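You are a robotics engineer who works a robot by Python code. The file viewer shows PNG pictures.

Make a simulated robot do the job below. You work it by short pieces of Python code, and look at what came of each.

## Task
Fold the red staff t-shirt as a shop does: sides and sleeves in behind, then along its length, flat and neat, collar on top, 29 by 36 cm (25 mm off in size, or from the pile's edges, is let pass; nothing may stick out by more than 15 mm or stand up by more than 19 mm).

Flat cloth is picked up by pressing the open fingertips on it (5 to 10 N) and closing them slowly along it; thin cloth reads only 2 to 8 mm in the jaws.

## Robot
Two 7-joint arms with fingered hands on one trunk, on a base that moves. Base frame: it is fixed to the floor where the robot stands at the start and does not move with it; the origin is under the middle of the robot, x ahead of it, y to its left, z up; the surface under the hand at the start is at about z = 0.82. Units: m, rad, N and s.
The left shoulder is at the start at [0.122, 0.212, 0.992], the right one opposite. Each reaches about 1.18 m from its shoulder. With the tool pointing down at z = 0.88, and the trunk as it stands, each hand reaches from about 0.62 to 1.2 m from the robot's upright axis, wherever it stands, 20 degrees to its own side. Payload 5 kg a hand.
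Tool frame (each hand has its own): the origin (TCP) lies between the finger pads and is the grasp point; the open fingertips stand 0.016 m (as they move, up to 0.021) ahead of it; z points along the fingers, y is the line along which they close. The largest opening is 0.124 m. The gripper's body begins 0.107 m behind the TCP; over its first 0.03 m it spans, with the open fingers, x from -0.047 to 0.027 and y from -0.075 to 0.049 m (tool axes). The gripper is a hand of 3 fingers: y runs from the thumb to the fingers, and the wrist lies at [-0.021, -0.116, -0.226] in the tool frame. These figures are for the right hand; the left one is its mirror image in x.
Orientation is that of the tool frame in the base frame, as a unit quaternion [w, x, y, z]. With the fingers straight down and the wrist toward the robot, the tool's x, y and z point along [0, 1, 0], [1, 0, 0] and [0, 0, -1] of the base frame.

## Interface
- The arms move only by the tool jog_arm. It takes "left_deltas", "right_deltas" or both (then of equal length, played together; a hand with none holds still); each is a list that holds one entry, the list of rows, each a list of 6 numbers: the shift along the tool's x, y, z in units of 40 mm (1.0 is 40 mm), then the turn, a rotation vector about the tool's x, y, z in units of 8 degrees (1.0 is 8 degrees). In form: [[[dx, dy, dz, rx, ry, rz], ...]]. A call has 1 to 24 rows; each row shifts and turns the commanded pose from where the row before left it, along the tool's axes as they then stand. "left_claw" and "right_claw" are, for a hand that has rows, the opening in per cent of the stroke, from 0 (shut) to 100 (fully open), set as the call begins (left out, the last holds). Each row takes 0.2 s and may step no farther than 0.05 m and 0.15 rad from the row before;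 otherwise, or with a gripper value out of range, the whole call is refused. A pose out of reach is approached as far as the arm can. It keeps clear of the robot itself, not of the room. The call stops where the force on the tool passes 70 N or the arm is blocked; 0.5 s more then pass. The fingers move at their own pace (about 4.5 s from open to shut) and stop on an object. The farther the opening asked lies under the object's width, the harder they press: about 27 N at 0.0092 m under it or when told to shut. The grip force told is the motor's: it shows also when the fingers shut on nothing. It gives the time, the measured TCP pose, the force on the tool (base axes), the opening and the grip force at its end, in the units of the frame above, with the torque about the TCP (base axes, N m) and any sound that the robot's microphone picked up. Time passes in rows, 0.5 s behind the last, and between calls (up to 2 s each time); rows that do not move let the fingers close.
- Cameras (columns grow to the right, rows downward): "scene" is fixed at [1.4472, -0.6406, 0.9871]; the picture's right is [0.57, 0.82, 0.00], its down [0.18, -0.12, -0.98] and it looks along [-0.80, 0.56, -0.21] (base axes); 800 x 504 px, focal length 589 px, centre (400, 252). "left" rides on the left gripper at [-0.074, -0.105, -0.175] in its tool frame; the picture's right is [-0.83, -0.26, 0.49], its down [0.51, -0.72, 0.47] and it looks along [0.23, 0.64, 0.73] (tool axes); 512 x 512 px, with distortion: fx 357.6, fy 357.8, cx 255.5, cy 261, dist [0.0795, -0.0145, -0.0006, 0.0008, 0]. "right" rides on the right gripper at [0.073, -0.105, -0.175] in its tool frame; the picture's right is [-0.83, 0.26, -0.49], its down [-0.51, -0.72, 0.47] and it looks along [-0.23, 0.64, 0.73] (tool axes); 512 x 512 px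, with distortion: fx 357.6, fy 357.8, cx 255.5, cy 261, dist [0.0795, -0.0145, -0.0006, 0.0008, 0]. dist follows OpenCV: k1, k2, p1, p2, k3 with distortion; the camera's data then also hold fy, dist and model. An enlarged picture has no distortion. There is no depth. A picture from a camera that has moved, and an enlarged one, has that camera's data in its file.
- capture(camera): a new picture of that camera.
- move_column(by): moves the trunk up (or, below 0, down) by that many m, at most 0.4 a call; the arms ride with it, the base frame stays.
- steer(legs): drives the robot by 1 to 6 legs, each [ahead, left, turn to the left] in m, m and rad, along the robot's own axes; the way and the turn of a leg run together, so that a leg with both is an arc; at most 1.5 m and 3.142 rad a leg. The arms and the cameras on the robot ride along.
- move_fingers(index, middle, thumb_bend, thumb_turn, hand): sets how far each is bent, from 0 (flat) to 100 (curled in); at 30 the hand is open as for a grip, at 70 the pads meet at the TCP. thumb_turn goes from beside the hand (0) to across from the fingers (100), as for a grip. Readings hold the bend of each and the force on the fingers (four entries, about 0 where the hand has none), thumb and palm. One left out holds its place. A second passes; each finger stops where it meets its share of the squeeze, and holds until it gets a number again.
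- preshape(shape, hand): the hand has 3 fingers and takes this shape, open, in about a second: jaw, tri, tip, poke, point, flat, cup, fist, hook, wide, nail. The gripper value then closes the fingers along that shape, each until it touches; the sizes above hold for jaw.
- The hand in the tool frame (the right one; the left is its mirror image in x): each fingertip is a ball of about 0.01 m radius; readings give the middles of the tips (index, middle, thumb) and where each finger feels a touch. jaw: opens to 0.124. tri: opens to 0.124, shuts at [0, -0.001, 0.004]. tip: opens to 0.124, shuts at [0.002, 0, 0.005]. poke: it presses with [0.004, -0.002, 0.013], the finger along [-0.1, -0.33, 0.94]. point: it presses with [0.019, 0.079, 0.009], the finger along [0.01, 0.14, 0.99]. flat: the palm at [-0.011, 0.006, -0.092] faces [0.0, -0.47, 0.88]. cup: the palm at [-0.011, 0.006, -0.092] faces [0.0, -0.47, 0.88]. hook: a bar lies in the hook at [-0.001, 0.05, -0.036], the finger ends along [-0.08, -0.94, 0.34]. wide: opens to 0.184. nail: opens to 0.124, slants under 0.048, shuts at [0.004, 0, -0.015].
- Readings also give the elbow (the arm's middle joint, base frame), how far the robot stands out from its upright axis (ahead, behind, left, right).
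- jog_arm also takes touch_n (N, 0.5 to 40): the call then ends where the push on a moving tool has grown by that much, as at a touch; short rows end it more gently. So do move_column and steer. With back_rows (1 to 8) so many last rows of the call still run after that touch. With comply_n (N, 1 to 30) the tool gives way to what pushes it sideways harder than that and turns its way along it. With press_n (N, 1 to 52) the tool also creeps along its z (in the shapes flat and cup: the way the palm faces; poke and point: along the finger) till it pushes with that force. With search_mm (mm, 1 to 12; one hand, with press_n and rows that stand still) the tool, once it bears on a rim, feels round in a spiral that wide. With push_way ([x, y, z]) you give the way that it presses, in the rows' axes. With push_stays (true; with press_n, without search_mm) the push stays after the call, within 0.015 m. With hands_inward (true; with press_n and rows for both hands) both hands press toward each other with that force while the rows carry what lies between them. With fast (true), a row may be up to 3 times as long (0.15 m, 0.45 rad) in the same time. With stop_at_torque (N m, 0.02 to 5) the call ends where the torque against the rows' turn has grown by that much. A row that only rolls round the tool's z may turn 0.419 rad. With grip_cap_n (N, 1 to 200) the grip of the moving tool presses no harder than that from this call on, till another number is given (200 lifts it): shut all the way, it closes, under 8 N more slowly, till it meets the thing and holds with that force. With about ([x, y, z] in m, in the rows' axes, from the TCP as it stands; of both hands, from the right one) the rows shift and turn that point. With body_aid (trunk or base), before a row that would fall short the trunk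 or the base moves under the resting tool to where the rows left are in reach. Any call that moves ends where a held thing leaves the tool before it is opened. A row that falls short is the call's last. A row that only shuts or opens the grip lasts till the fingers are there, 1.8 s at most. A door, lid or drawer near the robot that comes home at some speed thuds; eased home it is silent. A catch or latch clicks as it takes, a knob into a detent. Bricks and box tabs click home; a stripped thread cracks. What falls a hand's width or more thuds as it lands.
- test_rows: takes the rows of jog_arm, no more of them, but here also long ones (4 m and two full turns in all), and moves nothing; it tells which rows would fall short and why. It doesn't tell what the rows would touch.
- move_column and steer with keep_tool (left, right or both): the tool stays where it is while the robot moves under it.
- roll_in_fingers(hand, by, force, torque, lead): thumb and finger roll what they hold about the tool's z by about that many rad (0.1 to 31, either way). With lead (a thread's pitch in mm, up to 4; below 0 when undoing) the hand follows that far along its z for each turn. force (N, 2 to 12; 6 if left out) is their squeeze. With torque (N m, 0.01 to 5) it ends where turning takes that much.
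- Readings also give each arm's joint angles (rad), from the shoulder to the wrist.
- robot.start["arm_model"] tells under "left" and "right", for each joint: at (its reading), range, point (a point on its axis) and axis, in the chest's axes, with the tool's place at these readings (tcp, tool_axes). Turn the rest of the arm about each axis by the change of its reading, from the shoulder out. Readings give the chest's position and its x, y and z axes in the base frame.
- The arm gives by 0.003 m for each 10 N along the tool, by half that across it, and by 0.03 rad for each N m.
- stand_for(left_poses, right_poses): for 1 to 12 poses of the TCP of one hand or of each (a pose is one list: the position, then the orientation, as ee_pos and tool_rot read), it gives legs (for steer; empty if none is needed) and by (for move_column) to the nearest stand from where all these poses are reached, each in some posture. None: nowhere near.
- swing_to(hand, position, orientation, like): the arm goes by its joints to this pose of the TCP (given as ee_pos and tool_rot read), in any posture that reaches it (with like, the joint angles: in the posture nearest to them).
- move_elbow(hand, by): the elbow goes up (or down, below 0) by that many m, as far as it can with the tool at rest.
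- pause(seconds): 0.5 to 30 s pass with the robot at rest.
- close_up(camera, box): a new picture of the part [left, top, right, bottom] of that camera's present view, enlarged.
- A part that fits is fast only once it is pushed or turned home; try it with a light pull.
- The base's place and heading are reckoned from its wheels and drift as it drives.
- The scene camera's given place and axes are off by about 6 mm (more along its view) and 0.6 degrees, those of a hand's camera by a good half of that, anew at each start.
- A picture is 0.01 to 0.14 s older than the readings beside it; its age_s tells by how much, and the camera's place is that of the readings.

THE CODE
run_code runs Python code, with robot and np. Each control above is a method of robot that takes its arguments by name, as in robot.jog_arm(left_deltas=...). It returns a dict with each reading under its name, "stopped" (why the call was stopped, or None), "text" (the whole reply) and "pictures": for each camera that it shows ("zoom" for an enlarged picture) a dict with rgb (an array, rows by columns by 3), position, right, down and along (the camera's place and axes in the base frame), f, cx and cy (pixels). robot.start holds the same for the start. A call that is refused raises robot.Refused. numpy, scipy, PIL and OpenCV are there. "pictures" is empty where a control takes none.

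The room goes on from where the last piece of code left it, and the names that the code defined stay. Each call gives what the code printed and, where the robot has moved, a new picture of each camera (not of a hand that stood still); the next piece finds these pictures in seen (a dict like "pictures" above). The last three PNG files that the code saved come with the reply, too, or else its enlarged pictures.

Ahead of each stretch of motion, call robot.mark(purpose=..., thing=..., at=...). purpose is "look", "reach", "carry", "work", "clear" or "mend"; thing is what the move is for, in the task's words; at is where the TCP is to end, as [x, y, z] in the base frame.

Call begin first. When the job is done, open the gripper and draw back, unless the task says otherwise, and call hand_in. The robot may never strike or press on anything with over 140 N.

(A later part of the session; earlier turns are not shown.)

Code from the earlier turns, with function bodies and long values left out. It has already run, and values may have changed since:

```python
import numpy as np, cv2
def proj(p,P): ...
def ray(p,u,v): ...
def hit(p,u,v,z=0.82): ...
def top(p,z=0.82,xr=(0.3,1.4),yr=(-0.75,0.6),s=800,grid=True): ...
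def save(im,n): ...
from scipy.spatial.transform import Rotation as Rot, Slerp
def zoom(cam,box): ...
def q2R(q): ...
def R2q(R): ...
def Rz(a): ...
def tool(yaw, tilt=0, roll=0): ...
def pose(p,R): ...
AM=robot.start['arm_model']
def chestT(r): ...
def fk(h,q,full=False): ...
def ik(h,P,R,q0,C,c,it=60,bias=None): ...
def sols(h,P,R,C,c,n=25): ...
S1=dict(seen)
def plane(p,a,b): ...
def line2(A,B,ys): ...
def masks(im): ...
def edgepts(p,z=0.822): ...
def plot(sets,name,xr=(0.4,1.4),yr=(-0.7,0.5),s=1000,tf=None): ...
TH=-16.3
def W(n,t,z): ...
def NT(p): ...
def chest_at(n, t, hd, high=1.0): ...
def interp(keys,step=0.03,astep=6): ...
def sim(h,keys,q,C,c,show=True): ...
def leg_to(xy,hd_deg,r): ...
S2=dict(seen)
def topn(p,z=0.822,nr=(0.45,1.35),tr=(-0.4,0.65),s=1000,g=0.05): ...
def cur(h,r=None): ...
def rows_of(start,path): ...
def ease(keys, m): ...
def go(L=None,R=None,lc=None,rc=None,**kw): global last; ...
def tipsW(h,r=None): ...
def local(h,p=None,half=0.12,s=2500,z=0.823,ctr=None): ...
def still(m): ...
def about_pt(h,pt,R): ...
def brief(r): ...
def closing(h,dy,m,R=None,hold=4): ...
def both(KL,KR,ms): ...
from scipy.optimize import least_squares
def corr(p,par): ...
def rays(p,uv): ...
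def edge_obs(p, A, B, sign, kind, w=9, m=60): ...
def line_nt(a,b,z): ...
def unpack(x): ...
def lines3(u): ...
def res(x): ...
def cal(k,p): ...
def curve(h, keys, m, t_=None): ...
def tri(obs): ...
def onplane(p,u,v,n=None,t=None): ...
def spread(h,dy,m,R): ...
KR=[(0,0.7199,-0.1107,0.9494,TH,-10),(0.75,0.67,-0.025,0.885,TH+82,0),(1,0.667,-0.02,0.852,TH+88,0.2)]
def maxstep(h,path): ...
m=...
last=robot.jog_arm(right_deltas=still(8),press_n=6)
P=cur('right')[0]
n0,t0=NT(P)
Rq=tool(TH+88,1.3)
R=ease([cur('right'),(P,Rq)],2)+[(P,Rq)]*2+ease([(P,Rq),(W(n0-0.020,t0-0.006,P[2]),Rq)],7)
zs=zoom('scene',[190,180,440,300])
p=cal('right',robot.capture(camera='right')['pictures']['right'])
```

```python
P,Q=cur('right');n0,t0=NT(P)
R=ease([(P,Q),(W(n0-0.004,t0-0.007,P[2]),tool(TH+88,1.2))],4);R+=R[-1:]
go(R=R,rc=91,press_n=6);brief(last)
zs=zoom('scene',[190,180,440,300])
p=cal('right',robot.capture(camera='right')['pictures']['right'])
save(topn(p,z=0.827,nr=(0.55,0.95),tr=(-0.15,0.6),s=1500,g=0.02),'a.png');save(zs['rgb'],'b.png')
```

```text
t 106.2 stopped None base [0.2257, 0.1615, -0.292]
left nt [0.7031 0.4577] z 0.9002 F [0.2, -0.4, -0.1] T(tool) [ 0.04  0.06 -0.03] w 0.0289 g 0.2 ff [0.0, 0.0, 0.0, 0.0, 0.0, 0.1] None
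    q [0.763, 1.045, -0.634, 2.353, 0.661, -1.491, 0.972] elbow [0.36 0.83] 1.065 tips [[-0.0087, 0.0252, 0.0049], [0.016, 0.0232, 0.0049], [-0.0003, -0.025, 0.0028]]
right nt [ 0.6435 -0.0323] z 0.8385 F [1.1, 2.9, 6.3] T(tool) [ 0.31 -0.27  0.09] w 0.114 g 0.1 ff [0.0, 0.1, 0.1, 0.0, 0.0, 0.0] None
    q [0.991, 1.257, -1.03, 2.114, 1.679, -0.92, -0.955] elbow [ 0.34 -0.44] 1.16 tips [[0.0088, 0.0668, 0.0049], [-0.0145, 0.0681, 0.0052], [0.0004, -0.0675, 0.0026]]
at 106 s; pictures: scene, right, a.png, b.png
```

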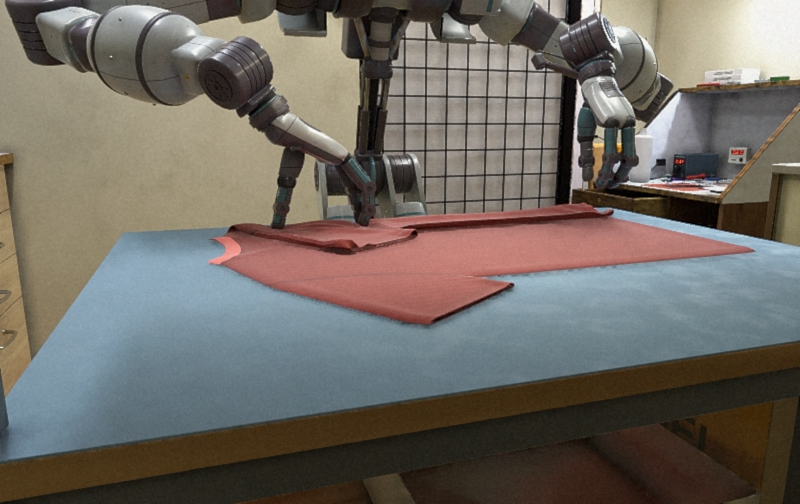

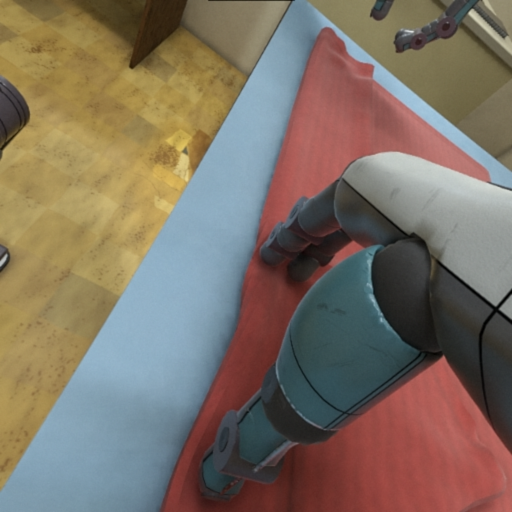

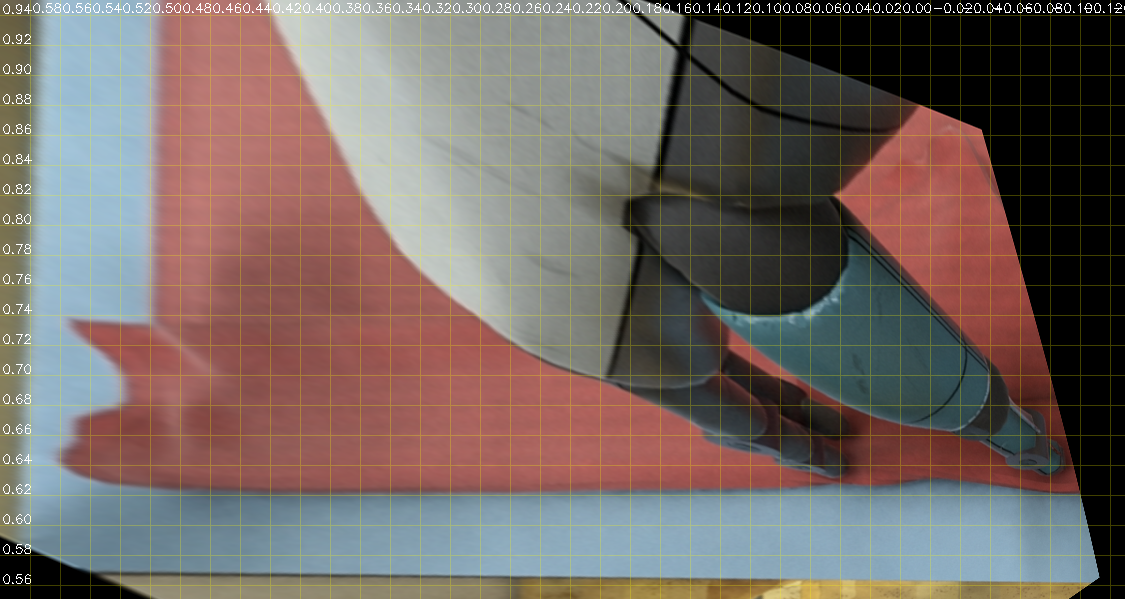

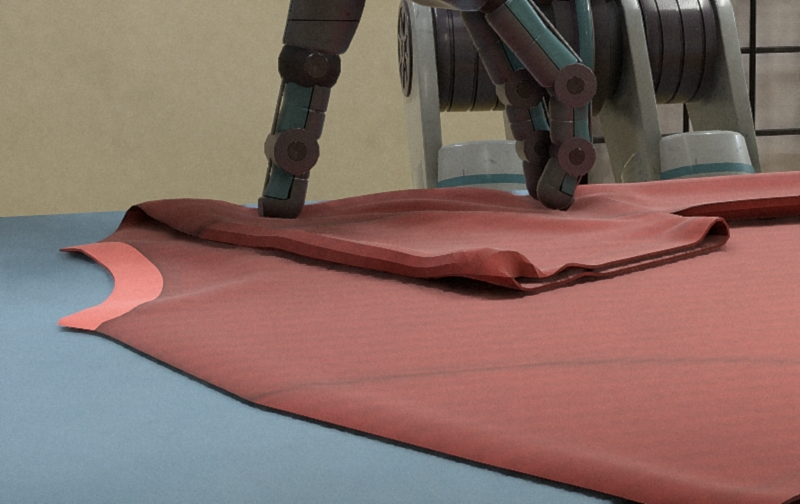

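```python
def shelf_clear(h,q,C,c):
    P,Rt,pts,axs=fk(h,q,True);pw=pts@C.T+c;Pw=C@P+c;Rw=C@Rt
    sx=1 if h=='right' else -1
    balls=[(pw[5],0.068),(pw[3],0.07),(Pw+Rw@[0.073*sx,-0.105,-0.175],0.025),(Pw+Rw@[0,0.02,-0.11],0.05),(Pw+Rw@[0,-0.05,-0.15],0.05)]+[(pw[3]+(pw[5]-pw[3])*a,0.07) for a in np.linspace(0.15,0.85,6)]
    sh=min(np.hypot(max(0,0.94-NT(b)[0]),max(0,1.215-b[2]))-r for b,r in balls)
    tb=min(np.hypot(max(0,0.56-NT(b)[0]),max(0,b[2]-0.83))-r for b,r in balls)
    cam=balls[2][0];a=np.clip((cam-pw[3])@(pw[5]-pw[3])/0.443**2,0,1);cf=np.linalg.norm(cam-pw[3]-a*(pw[5]-pw[3]))
    return sh,tb,cf
def sim2(h,path,q,C,c,every=3):
    rg=np.array(AM[h]['range']);qs=[]
    for i,(P,R) in enumerate(path):
        q,e,el=ik(h,P,R,q,C,c);qs.append(q)
        if every and (i%every==every-1 or i==len(path)-1): print(h[0],NT(P).round(3),round(P[2],3),'err %.3f marg %.2f'%(e,np.min(np.minimum(q-rg[:,0],rg[:,1]-q))),q.round(2),'elb',NT(el).round(2),el[2].round(2),'shelf %.3f table %.3f cam-forearm %.3f'%shelf_clear(h,q,C,c))
    return qs
KR0=[(0,0.6435,-0.0323,0.8385,TH+88,0,0),(0.12,0.65,-0.03,0.885,TH+88,0,0),(0.85,1.07,-0.005,0.885,TH+118,0,0),(1,1.09,0.0,0.84,TH+121,0,0)]
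KR1=[(0,1.085,0.005,0.84,TH+121,0,0),(0.25,1.03,0.005,0.90,TH+108,0,-20),(0.5,0.925,0.005,0.975,TH+90,0,-38),(0.75,0.82,0.005,0.945,TH+74,0,-47),(1,0.75,0.005,0.865,TH+62,0,-50)]
for nb,hi in [(0.23,1.0),(0.23,0.6),(0.28,0.8)]:
    print('base',nb,hi);C,c=chest_at(nb,0.22,-0.4,hi)
    qs=sim2('right',curve('right',KR0,20),np.array(last['right_joint angles']),C,c,10)
    qs=sim2('right',curve('right',KR1,18),qs[-1],C,c,3)
```

```text
base 0.23 1.0
r [ 0.862 -0.018] 0.885 err 0.000 marg 0.67 [ 1.25  0.93 -1.    1.69  1.78 -1.34 -1.2 ] elb [ 0.53 -0.36] 1.11 shelf 0.042 table 0.115 cam-forearm 0.066
r [1.09 0.  ] 0.84 err 0.000 marg 0.30 [ 1.63  0.25 -1.12  0.35  1.69 -1.7  -2.07] elb [ 0.73 -0.08] 1.16 shelf 0.028 table 0.070 cam-forearm 0.079
r [1.063 0.005] 0.868 err 0.000 marg 0.51 [ 1.47  0.55 -1.02  0.99  1.74 -1.49 -1.77] elb [ 0.67 -0.22] 1.11 shelf 0.045 table 0.096 cam-forearm 0.070
r [1.013 0.005] 0.916 err 0.000 marg 0.84 [ 1.31  0.8  -0.93  1.5   1.7  -1.17 -1.53] elb [ 0.58 -0.32] 1.1 shelf 0.016 table 0.137 cam-forearm 0.083
r [0.925 0.005] 0.975 err 0.000 marg 0.49 [ 1.15  1.08 -0.89  2.03  1.33 -0.79 -1.04] elb [ 0.47 -0.4 ] 1.13 shelf 0.078 table 0.182 cam-forearm 0.102
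r [0.838 0.005] 0.954 err 0.000 marg 0.18 [ 0.88  1.18 -0.82  2.33  0.61 -0.73 -0.4 ] elb [ 0.4  -0.43] 1.13 shelf 0.204 table 0.150 cam-forearm 0.107
r [0.781 0.005] 0.913 err 0.000 marg 0.06 [ 0.62  1.15 -0.77  2.45  0.14 -0.87 -0.11] elb [ 0.36 -0.42] 1.09 shelf 0.274 table 0.105 cam-forearm 0.107
r [0.75  0.005] 0.865 err 0.000 marg 0.07 [ 0.47  1.08 -0.77  2.44 -0.11 -0.93 -0.  ] elb [ 0.33 -0.4 ] 1.05 shelf 0.328 table 0.056 cam-forearm 0.108
base 0.23 0.6
r [ 0.862 -0.018] 0.885 err 0.000 marg 0.53 [ 1.44  0.98 -0.85  1.84  1.84 -1.48 -1.04] elb [ 0.55 -0.38] 1.02 shelf 0.042 table 0.115 cam-forearm 0.057
r [1.09 0.  ] 0.84 err 0.000 marg 0.21 [ 1.75  0.45 -1.01  0.84  1.71 -1.8  -1.74] elb [ 0.73 -0.18] 1.05 shelf 0.082 table 0.070 cam-forearm 0.051
r [1.063 0.005] 0.868 err 0.000 marg 0.39 [ 1.64  0.63 -0.91  1.21  1.74 -1.61 -1.58] elb [ 0.68 -0.25] 1.02 shelf 0.053 table 0.096 cam-forearm 0.051
r [1.013 0.005] 0.916 err 0.000 marg 0.69 [ 1.49  0.84 -0.8   1.65  1.69 -1.32 -1.36] elb [ 0.6  -0.33] 1.01 shelf 0.016 table 0.106 cam-forearm 0.069
r [0.925 0.005] 0.975 err 0.000 marg 0.38 [ 1.35  1.1  -0.71  2.14  1.42 -1.   -0.94] elb [ 0.5  -0.41] 1.03 shelf 0.078 table 0.143 cam-forearm 0.095
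r [0.838 0.005] 0.954 err 0.000 marg 0.04 [ 1.15  1.25 -0.69  2.47  0.86 -0.9  -0.41] elb [ 0.43 -0.44] 1.05 shelf 0.204 table 0.150 cam-forearm 0.106
r [0.781 0.005] 0.913 err 0.047 marg 0.00 [ 0.8   1.13 -0.46  2.51  0.63 -1.01 -0.35] elb [ 0.4  -0.42] 0.98 shelf 0.252 table 0.097 cam-forearm 0.106
r [0.75  0.005] 0.865 err 0.064 marg 0.00 [ 0.45  0.81 -0.23  2.51  0.41 -1.11 -0.57] elb [ 0.32 -0.33] 0.83 shelf 0.316 table 0.030 cam-forearm 0.101
base 0.28 0.8
r [ 0.862 -0.018] 0.885 err 0.000 marg 0.60 [ 1.27  1.04 -0.9   1.92  1.8  -1.36 -1.08] elb [ 0.55 -0.39] 1.07 shelf 0.042 table 0.115 cam-forearm 0.066
r [1.09 0.  ] 0.84 err 0.000 marg 0.29 [ 1.57  0.52 -1.03  0.99  1.72 -1.72 -1.71] elb [ 0.74 -0.21] 1.07 shelf 0.079 table 0.070 cam-forearm 0.053
r [1.063 0.005] 0.868 err 0.000 marg 0.49 [ 1.47  0.69 -0.94  1.33  1.74 -1.52 -1.58] elb [ 0.69 -0.28] 1.05 shelf 0.053 table 0.096 cam-forearm 0.058
r [1.013 0.005] 0.916 err 0.000 marg 0.77 [ 1.32  0.91 -0.83  1.74  1.68 -1.21 -1.38] elb [ 0.6  -0.35] 1.05 shelf 0.016 table 0.137 cam-forearm 0.078
r [0.925 0.005] 0.975 err 0.000 marg 0.30 [ 1.16  1.18 -0.75  2.22  1.34 -0.86 -0.92] elb [ 0.5  -0.43] 1.1 shelf 0.078 table 0.182 cam-forearm 0.101
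r [0.838 0.005] 0.954 err 0.004 marg 0.00 [ 0.89  1.3  -0.7   2.51  0.66 -0.79 -0.33] elb [ 0.43 -0.45] 1.11 shelf 0.202 table 0.150 cam-forearm 0.107
r [0.781 0.005] 0.913 err 0.055 marg 0.00 [ 0.31  0.95 -0.21  2.51  0.5  -0.93 -0.57] elb [ 0.34 -0.38] 0.95 shelf 0.264 table 0.083 cam-forearm 0.105
r [0.75  0.005] 0.865 err 0.057 marg 0.00 [ 0.04  0.33  0.    2.51  0.39 -1.   -1.12] elb [ 0.2  -0.15] 0.81 shelf 0.337 table 0.017 cam-forearm 0.096
at 106 s; pictures: none, as the robot has not moved
```

```python
C,c=chestT(last)
for q in [[1.391,0.524,-0.764,1.002,1.536,-1.574,-1.391],[1.028,0.85,-0.648,1.735,1.606,-1.464,-1.08],[1.426,0.468,-1.086,0.73,1.943,-1.986,-1.002],[1.096,1.312,-0.888,2.279,0.948,-1.281,0.939]]: print(shelf_clear('right',q,C,c))
KR0=[(0,0.6435,-0.0323,0.8385,TH+88,0,0),(0.12,0.65,-0.03,0.885,TH+88,0,0),(0.85,1.07,-0.005,0.875,TH+114,0,0),(1,1.09,0.0,0.84,TH+116,0,0)]
KR1=[(0,1.085,0.005,0.84,TH+116,0,0),(0.25,1.025,0.005,0.895,TH+103,0,-24),(0.5,0.925,0.005,0.97,TH+88,0,-38),(0.75,0.82,0.005,0.945,TH+74,0,-45),(1,0.745,0.005,0.862,TH+65,0,-48)]
for nb,tb,hi in [(0.23,0.22,1.0),(0.23,0.14,1.0),(0.24,0.30,1.0),(0.25,0.2,1.15)]:
    print('base',nb,tb,hi);C,c=chest_at(nb,tb,-0.4,hi)
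    qs=sim2('right',curve('right',KR0,20),np.array(last['right_joint angles']),C,c,20)
    qs=sim2('right',curve('right',KR1,18),qs[-1],C,c,6)
```

```text
(np.float64(0.03036407046058681), np.float64(0.1209480789593033), np.float64(0.048364071808444285))
(np.float64(0.0745289827690567), np.float64(0.12320548549928205), np.float64(0.05908750041284602))
(np.float64(0.1324745854428766), np.float64(0.045552398091147125), np.float64(0.024883490828704922))
(np.float64(0.19200823242199228), np.float64(0.17520100412009149), np.float64(0.10755858622138892))
base 0.23 0.22 1.0
r [1.09 0.  ] 0.84 err 0.000 marg 0.35 [ 1.59  0.31 -1.1   0.47  1.71 -1.65 -1.94] elb [ 0.72 -0.11] 1.15 shelf 0.037 table 0.070 cam-forearm 0.072
r [1.008 0.005] 0.911 err 0.000 marg 0.93 [ 1.26  0.85 -0.92  1.59  1.64 -1.04 -1.46] elb [ 0.56 -0.33] 1.1 shelf 0.026 table 0.129 cam-forearm 0.090
r [0.839 0.005] 0.953 err 0.000 marg 0.19 [ 0.9   1.18 -0.84  2.33  0.65 -0.75 -0.4 ] elb [ 0.4  -0.43] 1.13 shelf 0.201 table 0.152 cam-forearm 0.107
r [0.745 0.005] 0.862 err 0.000 marg 0.07 [ 0.49  1.13 -0.79  2.44 -0.05 -0.87 -0.01] elb [ 0.33 -0.41] 1.07 shelf 0.332 table 0.056 cam-forearm 0.108
base 0.23 0.14 1.0
r [1.09 0.  ] 0.84 err 0.000 marg 0.41 [ 1.58  0.25 -1.12  0.54  1.72 -1.6  -1.83] elb [ 0.73 -0.16] 1.14 shelf 0.040 table 0.070 cam-forearm 0.068
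r [1.008 0.005] 0.911 err 0.000 marg 0.89 [ 1.31  0.76 -1.    1.62  1.54 -1.   -1.32] elb [ 0.59 -0.38] 1.09 shelf 0.026 table 0.129 cam-forearm 0.092
r [0.839 0.005] 0.953 err 0.000 marg 0.17 [ 1.    1.   -0.94  2.35  0.52 -0.93 -0.31] elb [ 0.46 -0.46] 1.08 shelf 0.201 table 0.152 cam-forearm 0.107
r [0.745 0.005] 0.862 err 0.000 marg 0.07 [ 0.65  0.94 -0.98  2.44 -0.1  -1.06 -0.04] elb [ 0.38 -0.44] 1.0 shelf 0.332 table 0.056 cam-forearm 0.108
base 0.24 0.3 1.0
r [1.09 0.  ] 0.84 err 0.000 marg 0.30 [ 1.59  0.37 -1.07  0.42  1.68 -1.71 -2.04] elb [ 0.73 -0.06] 1.15 shelf 0.034 table 0.070 cam-forearm 0.077
r [1.008 0.005] 0.911 err 0.000 marg 0.91 [ 1.2   0.93 -0.84  1.55  1.73 -1.1  -1.6 ] elb [ 0.53 -0.28] 1.1 shelf 0.026 table 0.129 cam-forearm 0.089
r [0.839 0.005] 0.953 err 0.000 marg 0.22 [ 0.79  1.38 -0.75  2.29  0.79 -0.53 -0.5 ] elb [ 0.36 -0.38] 1.2 shelf 0.201 table 0.152 cam-forearm 0.107
r [0.745 0.005] 0.862 err 0.000 marg 0.10 [ 0.32  1.36 -0.66  2.42 -0.13 -0.66  0.2 ] elb [ 0.31 -0.38] 1.17 shelf 0.332 table 0.056 cam-forearm 0.108
base 0.25 0.2 1.15
r [1.09 0.  ] 0.84 err 0.000 marg 0.41 [ 1.5   0.28 -1.13  0.45  1.72 -1.59 -1.96] elb [ 0.73 -0.12] 1.17 shelf 0.022 table 0.070 cam-forearm 0.076
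r [1.008 0.005] 0.911 err 0.000 marg 0.93 [ 1.18  0.83 -0.98  1.59  1.61 -0.96 -1.46] elb [ 0.56 -0.35] 1.13 shelf 0.026 table 0.129 cam-forearm 0.094
r [0.839 0.005] 0.953 err 0.000 marg 0.21 [ 0.78  1.12 -0.87  2.31  0.51 -0.74 -0.36] elb [ 0.41 -0.43] 1.14 shelf 0.201 table 0.152 cam-forearm 0.107
r [0.745 0.005] 0.862 err 0.000 marg 0.13 [ 0.36  1.03 -0.81  2.38 -0.16 -0.85 -0.02] elb [ 0.32 -0.41] 1.07 shelf 0.332 table 0.056 cam-forearm 0.108
at 106 s; pictures: none, as the robot has not moved
```

```python
ob=[(cal('left',S1['left']),[(197,192),(511,48)]),(cal('right',S1['right']),[(188,0),(348,166)]),(cal('left',S2['left']),[(198,197),(490,0)]),(cal('right',S2['right']),[(233,0),(356,103),(446,168)])]
def rs_(x):
    out=[]
    A=W(x[0]-0.0133*0.5,-0.4,x[1]);B=W(x[0]+0.0133*0.5,0.6,x[1])
    for p,uvs in ob:
        n=np.cross(A-p['position'],B-p['position']);n/=np.linalg.norm(n)
        out+=[ray(p,*uv)@n*357 for uv in uvs]
    return out
s_=least_squares(rs_,[0.944,1.217]);print(s_.x,np.round(s_.fun,1))
print('corner',onplane(ob[3][0],446,168,t=-0.337),onplane(ob[3][0],446,168,t=-0.36))
save(cv2.resize(S2['right']['rgb'][:220,220:],None,fx=3,fy=3,interpolation=cv2.INTER_CUBIC),'a.png')
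```

```text
[0.92951067 1.2259979 ] [-1.8 -1.2  1.  -0.   4.3 -1.2 -0.7 -1.8  1.2]
corner [ 0.9315 -0.337   1.2252] [ 0.9718 -0.36    1.2099]
at 106 s; pictures: a.png
```

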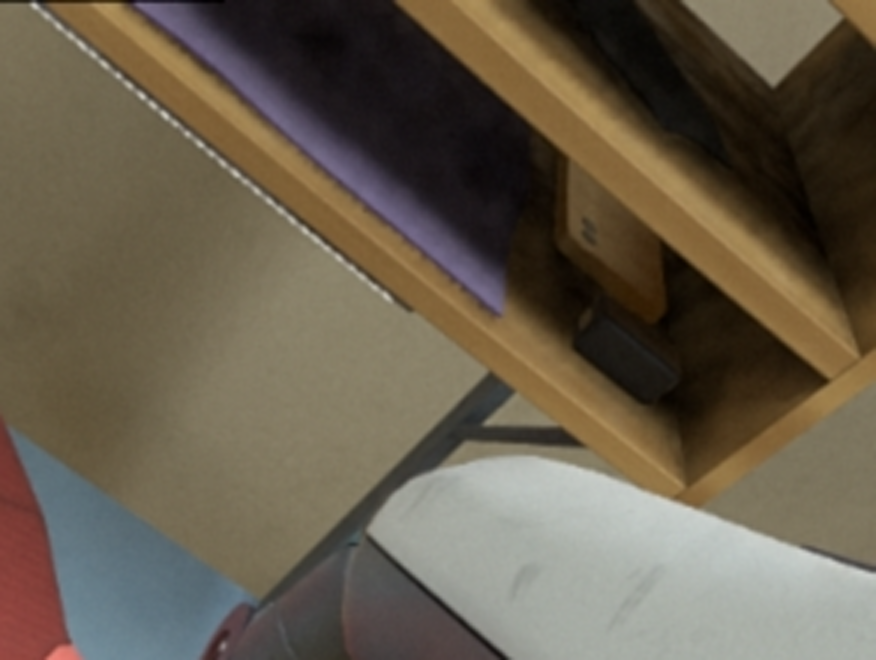

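```python
def shelf_clear(h,q,C,c):
    P,Rt,pts,axs=fk(h,q,True);pw=pts@C.T+c;Pw=C@P+c;Rw=C@Rt
    sx=1 if h=='right' else -1
    balls=[(pw[5],0.068),(pw[3],0.07),(Pw+Rw@[0.073*sx,-0.105,-0.175],0.025),(Pw+Rw@[0,0.02,-0.11],0.05),(Pw+Rw@[0,-0.05,-0.15],0.05)]+[(pw[3]+(pw[5]-pw[3])*a,0.07) for a in np.linspace(0.15,0.85,6)]
    sh=min(np.hypot(max(0,0.925-NT(b)[0]),max(0,1.195-b[2]))-r for b,r in balls)
    tb=min(np.hypot(max(0,0.56-NT(b)[0]),max(0,b[2]-0.83))-r for b,r in balls)
    cam=balls[2][0];a=np.clip((cam-pw[3])@(pw[5]-pw[3])/0.443**2,0,1);cf=np.linalg.norm(cam-pw[3]-a*(pw[5]-pw[3]))
    return sh,tb,cf
KR0=[(0,0.6435,-0.0323,0.88,TH+88,0,0),(0.3,0.80,-0.02,0.875,TH+97,0,-8),(0.85,1.07,-0.005,0.866,TH+114,0,-4),(1,1.09,0.0,0.84,TH+116,0,0)]
KR1=[(0,1.085,0.005,0.84,TH+116,0,0),(0.1,1.068,0.005,0.862,TH+110,0,-12),(0.25,1.02,0.005,0.90,TH+100,0,-32),(0.5,0.92,0.005,0.965,TH+86,0,-42),(0.75,0.82,0.005,0.94,TH+74,0,-42),(1,0.745,0.005,0.862,TH+66,0,-42)]
def summ(h,path,q,C,c):
    qs=sim2(h,path,q,C,c,0);cl=np.array([shelf_clear(h,x,C,c) for x in qs]);rg=np.array(AM[h]['range'])
    err=max(np.linalg.norm(C@fk(h,x)[0]+c-p[0]) for x,p in zip(qs,path))
    print('  ',h,'err %.3f'%err,'marg %.2f'%min(np.minimum(x-rg[:,0],rg[:,1]-x).min() for x in qs),'elbow %.2f..%.2f'%(min(x[3] for x in qs),max(x[3] for x in qs)),'shelf,table,cam',cl.min(0).round(3),cl.argmin(0));return qs
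for nb,tb,hi in [(0.23,0.22,1.0),(0.22,0.22,0.8),(0.21,0.22,0.7),(0.20,0.22,0.6)]:
    print('base',nb,tb,hi);C,c=chest_at(nb,tb,-0.4,hi)
    qs=summ('right',curve('right',KR0,20),np.array(last['right_joint angles']),C,c)
    qs=summ('right',curve('right',KR1,22),qs[-1],C,c)
```

```text
base 0.23 0.22 1.0
   right err 0.000 marg 0.26 elbow 0.47..2.25 shelf,table,cam [0.013 0.07  0.063] [19 19 13]
   right err 0.000 marg 0.08 elbow 0.70..2.44 shelf,table,cam [0.019 0.064 0.069] [ 6 21  0]
base 0.22 0.22 0.8
   right err 0.000 marg 0.20 elbow 0.65..2.31 shelf,table,cam [0.028 0.07  0.054] [ 9 19 13]
   right err 0.004 marg 0.00 elbow 0.82..2.51 shelf,table,cam [0.019 0.062 0.059] [ 6 21  0]
base 0.21 0.22 0.7
   right err 0.000 marg 0.19 elbow 0.66..2.33 shelf,table,cam [0.028 0.07  0.05 ] [ 9 19 13]
   right err 0.015 marg 0.00 elbow 0.84..2.51 shelf,table,cam [0.019 0.058 0.055] [ 6 21  0]
base 0.2 0.22 0.6
   right err 0.000 marg 0.18 elbow 0.67..2.33 shelf,table,cam [0.028 0.07  0.045] [ 9 19 13]
   right err 0.023 marg 0.00 elbow 0.84..2.51 shelf,table,cam [0.019 0.057 0.052] [ 6 21  0]
at 106 s; pictures: none, as the robot has not moved
```

```python
robot.mark(purpose='reach',thing='far hem corner and sleeve of the red staff t-shirt',at=list(W(1.085,0.0,0.865)))
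nl,tl=NT(cur('left')[0])
KL=[(0,nl,tl,0.9002,TH,-8),(1,0.80,0.458,0.925,TH,-2)]
KR=[(0,0.6435,-0.0323,0.8385,TH+88,1.2),(0.3,0.647,-0.032,0.885,TH+88,0),(1,0.72,-0.03,0.935,TH+92,0)]
go(curve('left',KL,8),curve('right',KR,8),37,36)
last=robot.steer(legs=[[0.05,0,0]])
last=robot.move_column(by=-0.06);brief(last);print(last['chest position'],NT(np.array(last['robot x, y, heading'])))
```

```text
t 110.6 stopped None base [0.2766, 0.1441, -0.291]
left nt [0.7873 0.4576] z 0.8507 F [0.1, -0.3, -0.2] T(tool) [ 0.02  0.03 -0.01] w 0.0452 g 0.1 ff [0.0, 0.0, 0.1, 0.0, 0.0, 0.0] None
    q [0.75, 0.88, -0.405, 2.34, 0.606, -1.602, 0.806] elbow [0.41 0.78] 0.932 tips [[-0.0085, 0.032, 0.005], [0.0163, 0.0331, 0.0047], [0.0006, -0.0343, 0.0025]]
right nt [ 0.6966 -0.032 ] z 0.8383 F [-7.4, 2.5, 22.7] T(tool) [ 0.22 -0.13  0.08] w 0.0464 g 0.0 ff [0.0, 0.1, 0.1, 0.0, 0.0, 0.0] None
    q [0.827, 1.208, -0.579, 2.208, 1.646, -1.147, -0.848] elbow [ 0.38 -0.44] 1.0621 tips [[0.009, 0.0316, 0.0037], [-0.0147, 0.0321, 0.0042], [0.0012, -0.0343, 0.0031]]
[0.3258, 0.1285, 1.2383] [0.22503807 0.21594035]
at 111 s; pictures: scene, right, left
```

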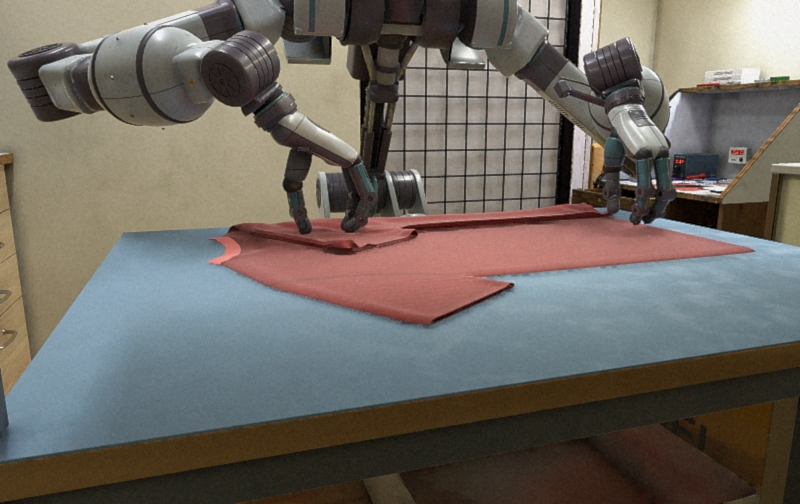

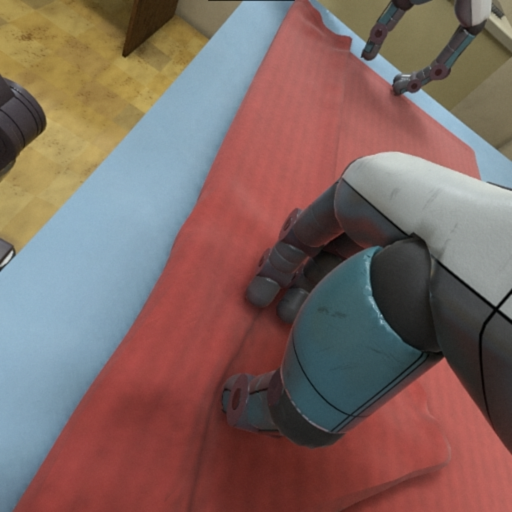

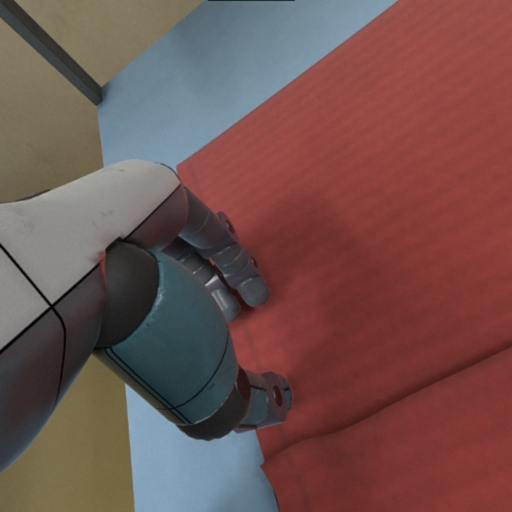

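```python
print(last['text'][:400])
robot.mark(purpose='mend',thing='lift the hand off the red staff t-shirt',at=list(W(0.70,-0.032,0.885)))
PL,QL=cur('left');PR,QR=cur('right')
go(ease([(PL,QL),(PL+[0,0,0.03],QL)],5),ease([(PR,QR),(PR+[0,0,0.048],QR)],5));brief(last)
```

```text
clock: 110.6
left_ee_pos: [0.8841, 0.2182, 0.8507]
left_tool_rot: [-0.039, 0.8, 0.598, -0.03]
left_contact_force: [0.1, -0.3, -0.2]
left_wrist_torque: [0.04, 0.01, 0.01]
left_width: 0.0452
left_gripper_force: 0.1
left_shape: jaw
left_bend: [55.0, 55.0, 55.0, 100.0]
left_finger forces: [0.0, 0.0, 0.1, 0.0, 0.0, 0.0]
left_fingertips: [[-0.0085, 0.032, 0.005], [0.0163, 0.0331, 0.0047], [0.0006, -0.03
t 112.1 stopped None base [0.2766, 0.1441, -0.291]
left nt [0.7881 0.4571] z 0.8797 F [0.2, -0.2, -0.2] T(tool) [ 0.03  0.01 -0.  ] w 0.0452 g 0.1 ff [0.0, 0.1, 0.0, 0.0, 0.1, 0.0] None
    q [0.798, 0.881, -0.387, 2.363, 0.654, -1.663, 0.81] elbow [0.43 0.78] 0.9392 tips [[-0.0085, 0.032, 0.005], [0.0163, 0.0331, 0.0047], [0.0006, -0.0343, 0.0025]]
right nt [ 0.6984 -0.0331] z 0.8774 F [-1.3, 1.1, 0.0] T(tool) [ 0.08 -0.26  0.13] w 0.0441 g 0.1 ff [0.0, 0.0, 0.0, 0.1, 0.0, 0.0] None
    q [0.871, 1.232, -0.546, 2.244, 1.686, -1.183, -0.806] elbow [ 0.39 -0.44] 1.076 tips [[0.0083, 0.0331, 0.0054], [-0.0149, 0.0331, 0.0056], [-0.0006, -0.0335, 0.0029]]
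at 112 s; pictures: scene, right, left
```

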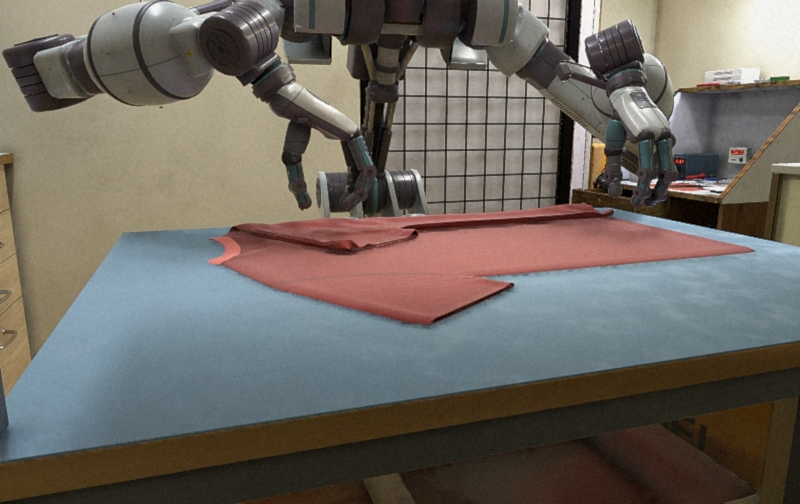

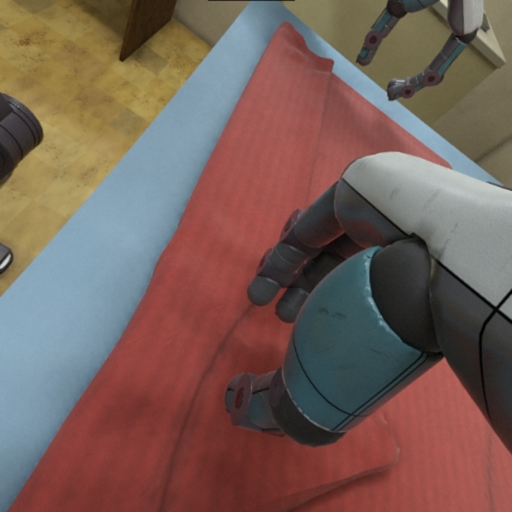

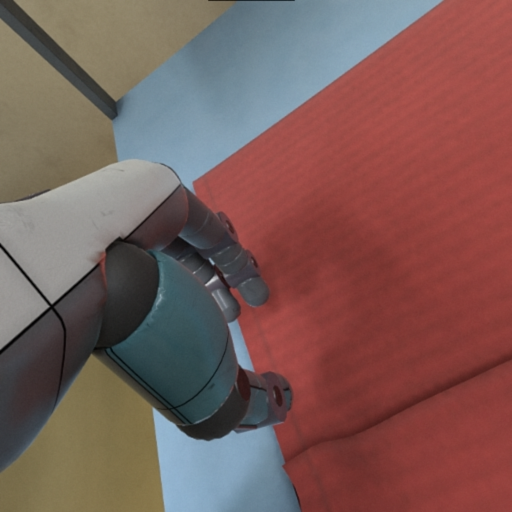

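```python
def go(L=None,R=None,lc=None,rc=None,**kw):
    global last
    a={}
    if L is not None: a['left_deltas']=[rows_of(cur('left'),L)]
    if R is not None: a['right_deltas']=[rows_of(cur('right'),R)]
    if lc is not None: a['left_claw']=lc
    if rc is not None: a['right_claw']=rc
    last=robot.jog_arm(**a,**kw)
    if last['stopped']:
        brief(last);raise RuntimeError('stopped: '+str(last['stopped']))
    return last
def k0(h,yaw,tilt=0,roll=0):
    P=cur(h)[0];n,t=NT(P);return (0,n,t,P[2],yaw,tilt,roll)
KL=[k0('left',TH,-5.6),(1,0.950,0.459,0.872,TH,0,0)]
KR=[k0('right',TH+88),(0.3,0.81,-0.022,0.877,TH+96,0,-8),(0.8,1.02,-0.005,0.868,TH+110,0,-7),(1,1.08,0.0,0.864,TH+116,0,0)]
L=curve('left',KL,18);R=curve('right',KR,18)
C,c=chestT(last);summ('left',L,np.array(last['left_joint angles']),C,c);summ('right',R,np.array(last['right_joint angles']),C,c)
tx=robot.test_rows(left_deltas=[rows_of(cur('left'),L)],right_deltas=[rows_of(cur('right'),R)])['text'];print(tx)
assert tx.startswith('every')
robot.mark(purpose='reach',thing='far hem corner and sleeve of the red staff t-shirt',at=list(R[-1][0]))
go(L,R);brief(last);print(shelf_clear('right',last['right_joint angles'],*chestT(last)))
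```

```text
left err 0.000 marg 0.16 elbow 2.01..2.35 shelf,table,cam [0.065 0.038 0.108] [17 17 17]
   right err 0.000 marg 0.22 elbow 0.82..2.22 shelf,table,cam [0.027 0.094 0.046] [ 8 17 14]
every row is in reach
left fingertips at the last pose, as now bent (base frame): [[1.069, 0.157, 0.866], [1.077, 0.18, 0.866], [1.008, 0.184, 0.868]]
right fingertips at the last pose, as now bent (base frame): [[1.023, -0.272, 0.857], [1.046, -0.269, 0.857], [1.043, -0.336, 0.859]]
t 116.2 stopped None base [0.2766, 0.1442, -0.291]
left nt [0.9505 0.4588] z 0.8708 F [0.2, -0.5, 0.0] T(tool) [ 0.05  0.06 -0.02] w 0.0452 g 0.0 ff [0.0, 0.1, 0.0, 0.1, 0.0, 0.0] None
    q [1.009, 0.724, -0.48, 2.007, 0.55, -1.513, 0.646] elbow [0.51 0.73] 0.9241 tips [[-0.0085, 0.032, 0.005], [0.0163, 0.0331, 0.0047], [0.0006, -0.0343, 0.0025]]
right nt [ 1.0797e+00 -5.0000e-04] z 0.8614 F [-1.7, 1.4, 0.3] T(tool) [ 0.28 -0.26  0.09] w 0.0441 g 0.1 ff [0.0, 0.0, 0.0, 0.0, 0.0, 0.1] None
    q [1.637, 0.407, -0.84, 0.817, 1.562, -1.785, -1.689] elbow [ 0.71 -0.17] 1.0659 tips [[0.0083, 0.0331, 0.0054], [-0.0149, 0.0331, 0.0056], [-0.0006, -0.0335, 0.0029]]
(np.float64(0.04008496442746773), np.float64(0.09223879799510219), np.float64(0.04843278284956185))
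at 116 s; pictures: scene, right, left
```

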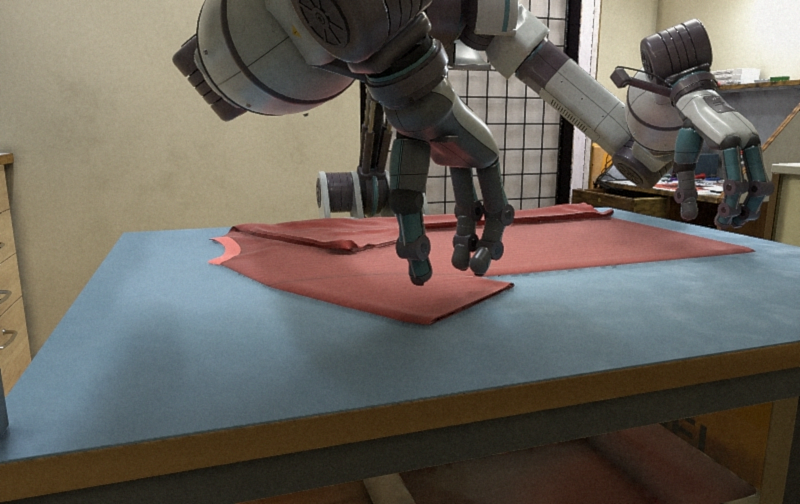

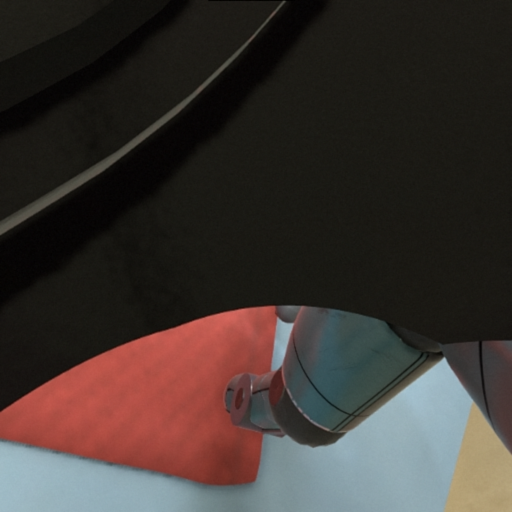

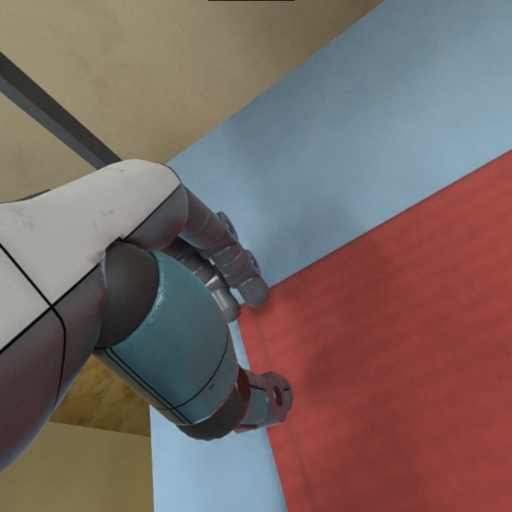

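```python
S12=dict(seen)
a=local('left',cal('left',S12['left']));b=local('right',cal('right',S12['right']),z=0.824);c_=local('right',cal('scene',S12['scene']),z=0.824)
save(np.concatenate([a,b,c_],1),'loc.png')
print(NT(tipsW('left')),NT(tipsW('right')))
```

```text
Traceback (most recent call last):
  File "code59", line 4, in <module>
    save(np.concatenate([a,b,c_],1),'loc.png')
         ~~~~~~~~~~~~~~^^^^^^^^^^^^
ValueError: all the input array dimensions except for the concatenation axis must match exactly, but along dimension 0, the array at index 0 has size 600 and the array at index 1 has size 599
at 116 s; pictures: none, as the robot has not moved
```

```python
def cat(ims): 
    h=min(i.shape[0] for i in ims);return np.concatenate([i[:h] for i in ims],1)
save(cat([a,b,c_]),'loc.png')
print(NT(tipsW('left')),NT(tipsW('right')))
```

```text
[[0.98254494 0.45043416]
 [0.98355908 0.47523797]
 [0.9162208  0.45930343]] [[ 1.05791913  0.02581633]
 [ 1.07884208  0.03583787]
 [ 1.09472537 -0.03041642]]
at 116 s; pictures: loc.png
```

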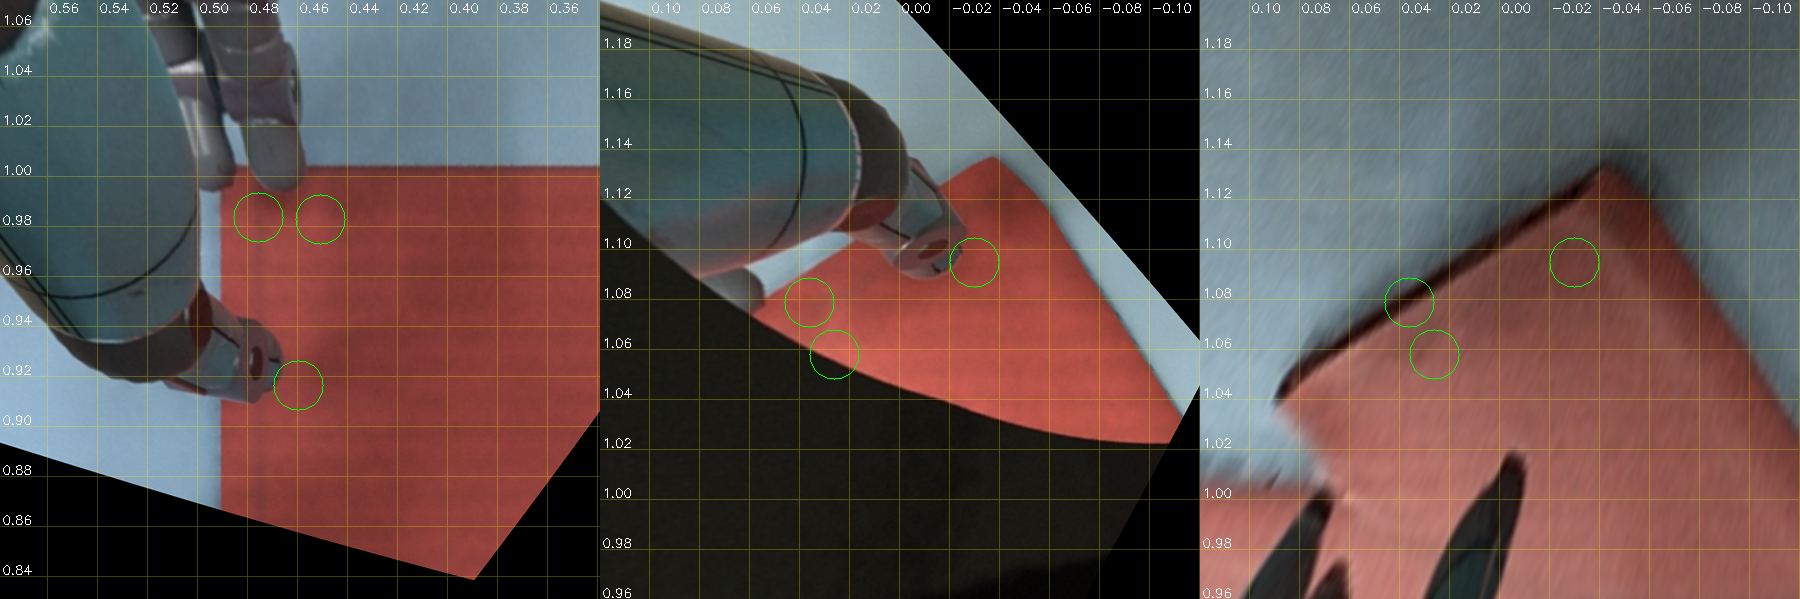

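```python
robot.mark(purpose='reach',thing='far hem corner and sleeve of the red staff t-shirt',at=list(W(1.0948,0.0018,0.838)))
go(ease([cur('left'),(W(0.962,0.462,0.846),tool(TH,0.4))],4),ease([cur('right'),(W(1.0948,0.0018,0.844),tool(TH+117,0.6))],4));brief(last)
last=robot.jog_arm(left_deltas=still(6),right_deltas=still(6),press_n=8);brief(last)
zs=zoom('scene',[370,240,540,345]);zl=zoom('left',[170,250,350,430])
```

```text
t 117.5 stopped None base [0.2766, 0.1441, -0.291]
left nt [0.9615 0.4617] z 0.8458 F [0.0, -0.3, -0.2] T(tool) [-0.01  0.03 -0.02] w 0.0452 g 0.0 ff [0.0, 0.0, 0.1, 0.1, 0.0, 0.1] None
    q [0.986, 0.716, -0.487, 1.962, 0.531, -1.449, 0.625] elbow [0.51 0.73] 0.917 tips [[-0.0085, 0.032, 0.005], [0.0163, 0.0331, 0.0047], [0.0006, -0.0343, 0.0025]]
right nt [1.0949 0.0015] z 0.8442 F [-1.5, 1.4, 0.4] T(tool) [ 0.28 -0.22  0.08] w 0.0441 g 0.0 ff [0.0, 0.0, 0.0, 0.0, 0.0, 0.1] None
    q [1.672, 0.346, -0.859, 0.663, 1.538, -1.785, -1.798] elbow [ 0.73 -0.14] 1.077 tips [[0.0083, 0.0331, 0.0054], [-0.0149, 0.0331, 0.0056], [-0.0006, -0.0335, 0.0029]]
t 119.2 stopped None base [0.2766, 0.1441, -0.291]
left nt [0.9611 0.462 ] z 0.8407 F [0.5, -0.2, 8.4] T(tool) [ 0.21  0.02 -0.01] w 0.0441 g 0.0 ff [0.1, 0.0, 0.0, 0.0, 0.1, 0.1] None
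    q [0.979, 0.714, -0.489, 1.957, 0.525, -1.44, 0.623] elbow [0.5  0.72] 0.915 tips [[-0.0085, 0.032, 0.005], [0.0163, 0.0331, 0.0047], [0.0002, -0.0336, 0.0046]]
right nt [1.0943 0.0023] z 0.8374 F [-0.2, 0.8, 7.9] T(tool) [ 0.27 -0.2   0.05] w 0.0445 g 0.1 ff [0.0, 0.0, 0.0, 0.0, 0.0, 0.1] None
    q [1.667, 0.34, -0.859, 0.653, 1.529, -1.775, -1.81] elbow [ 0.73 -0.14] 1.0741 tips [[0.009, 0.0302, 0.0058], [-0.0149, 0.0311, 0.0048], [-0.0002, -0.0341, 0.003]]
at 119 s; pictures: scene, right, left, 152_zoom.png, 153_zoom.png
```

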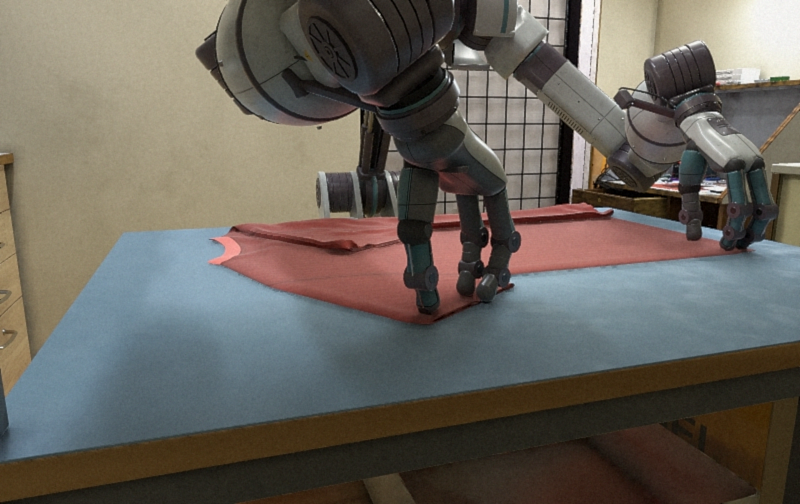

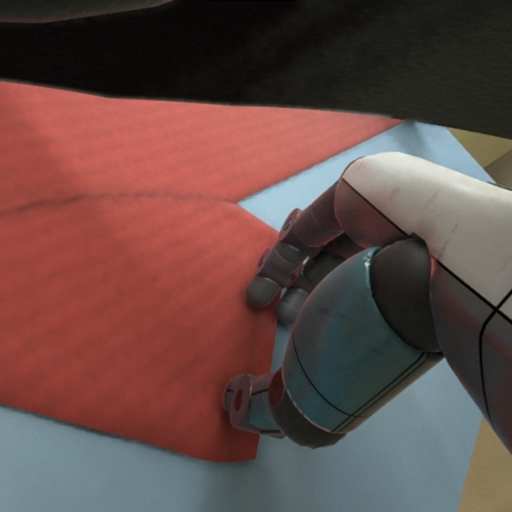

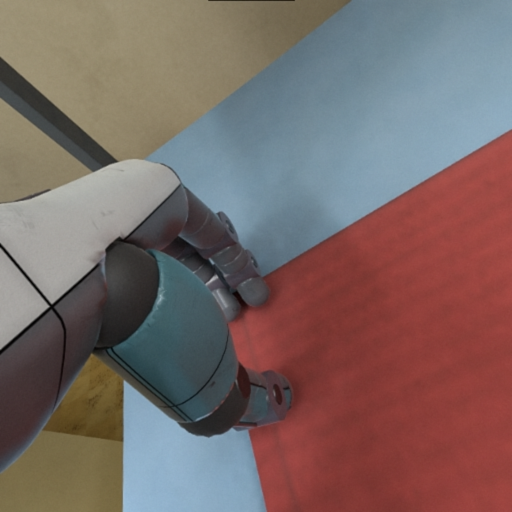

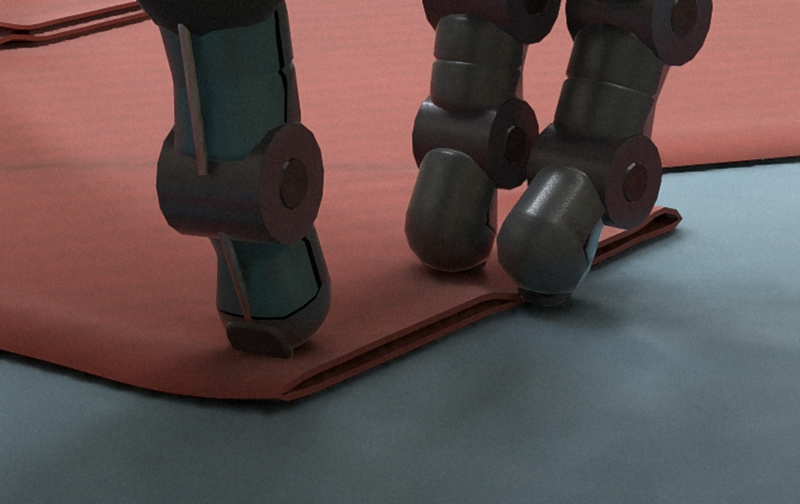

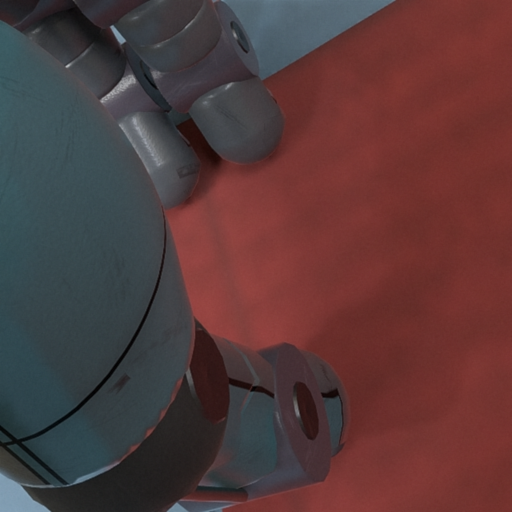

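```python
def closing(h,dy,m,R=None,hold=4,mr=1):
    P,Q=cur(h);R=Q if R is None else R
    d=Q[:,1].copy();d[2]=0;d/=np.linalg.norm(d)
    sl=Slerp([0,1],Rot.from_matrix([Q,R]))
    path=[(P+d*dy*i/m,sl(min(1,i/mr)).as_matrix()) for i in range(1,m+1)]
    return path+path[-1:]*hold
robot.mark(purpose='work',thing='pinch far hem corner and sleeve of the red staff t-shirt',at=list(W(1.091,0.009,0.838)))
go(closing('left',-0.016,6,tool(TH,-0.8),1),closing('right',0.006,6,None,1),11,11,press_n=8);brief(last)
zs=zoom('scene',[370,240,540,345]);zl=zoom('left',[170,250,350,430]);zs2=zoom('scene',[620,190,780,290])
```

```text
t 121.1 stopped None base [0.2766, 0.1441, -0.291]
left nt [0.9461 0.4621] z 0.8389 F [1.9, -1.2, 7.5] T(tool) [-0.04  0.05 -0.02] w 0.0122 g 2.4 ff [0.1, 0.1, 0.1, 0.0, 0.0, 0.0] None
    q [0.958, 0.724, -0.485, 1.99, 0.52, -1.457, 0.642] elbow [0.5  0.73] 0.9139 tips [[-0.009, 0.013, 0.0031], [0.0162, 0.0137, 0.0031], [-0.0012, -0.0098, 0.0017]]
right nt [1.0913 0.0076] z 0.8359 F [-1.9, 2.6, 8.2] T(tool) [ 0.19 -0.17  0.05] w 0.011 g 2.8 ff [0.0, 0.0, 0.0, 0.0, 0.1, 0.0] None
    q [1.656, 0.342, -0.853, 0.672, 1.532, -1.775, -1.796] elbow [ 0.73 -0.14] 1.07 tips [[0.0084, 0.0122, 0.0041], [-0.0148, 0.0109, 0.0038], [-0.0003, -0.0114, 0.001]]
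at 123 s; pictures: scene, right, left, 156_zoom.png, 157_zoom.png, 158_zoom.png
```

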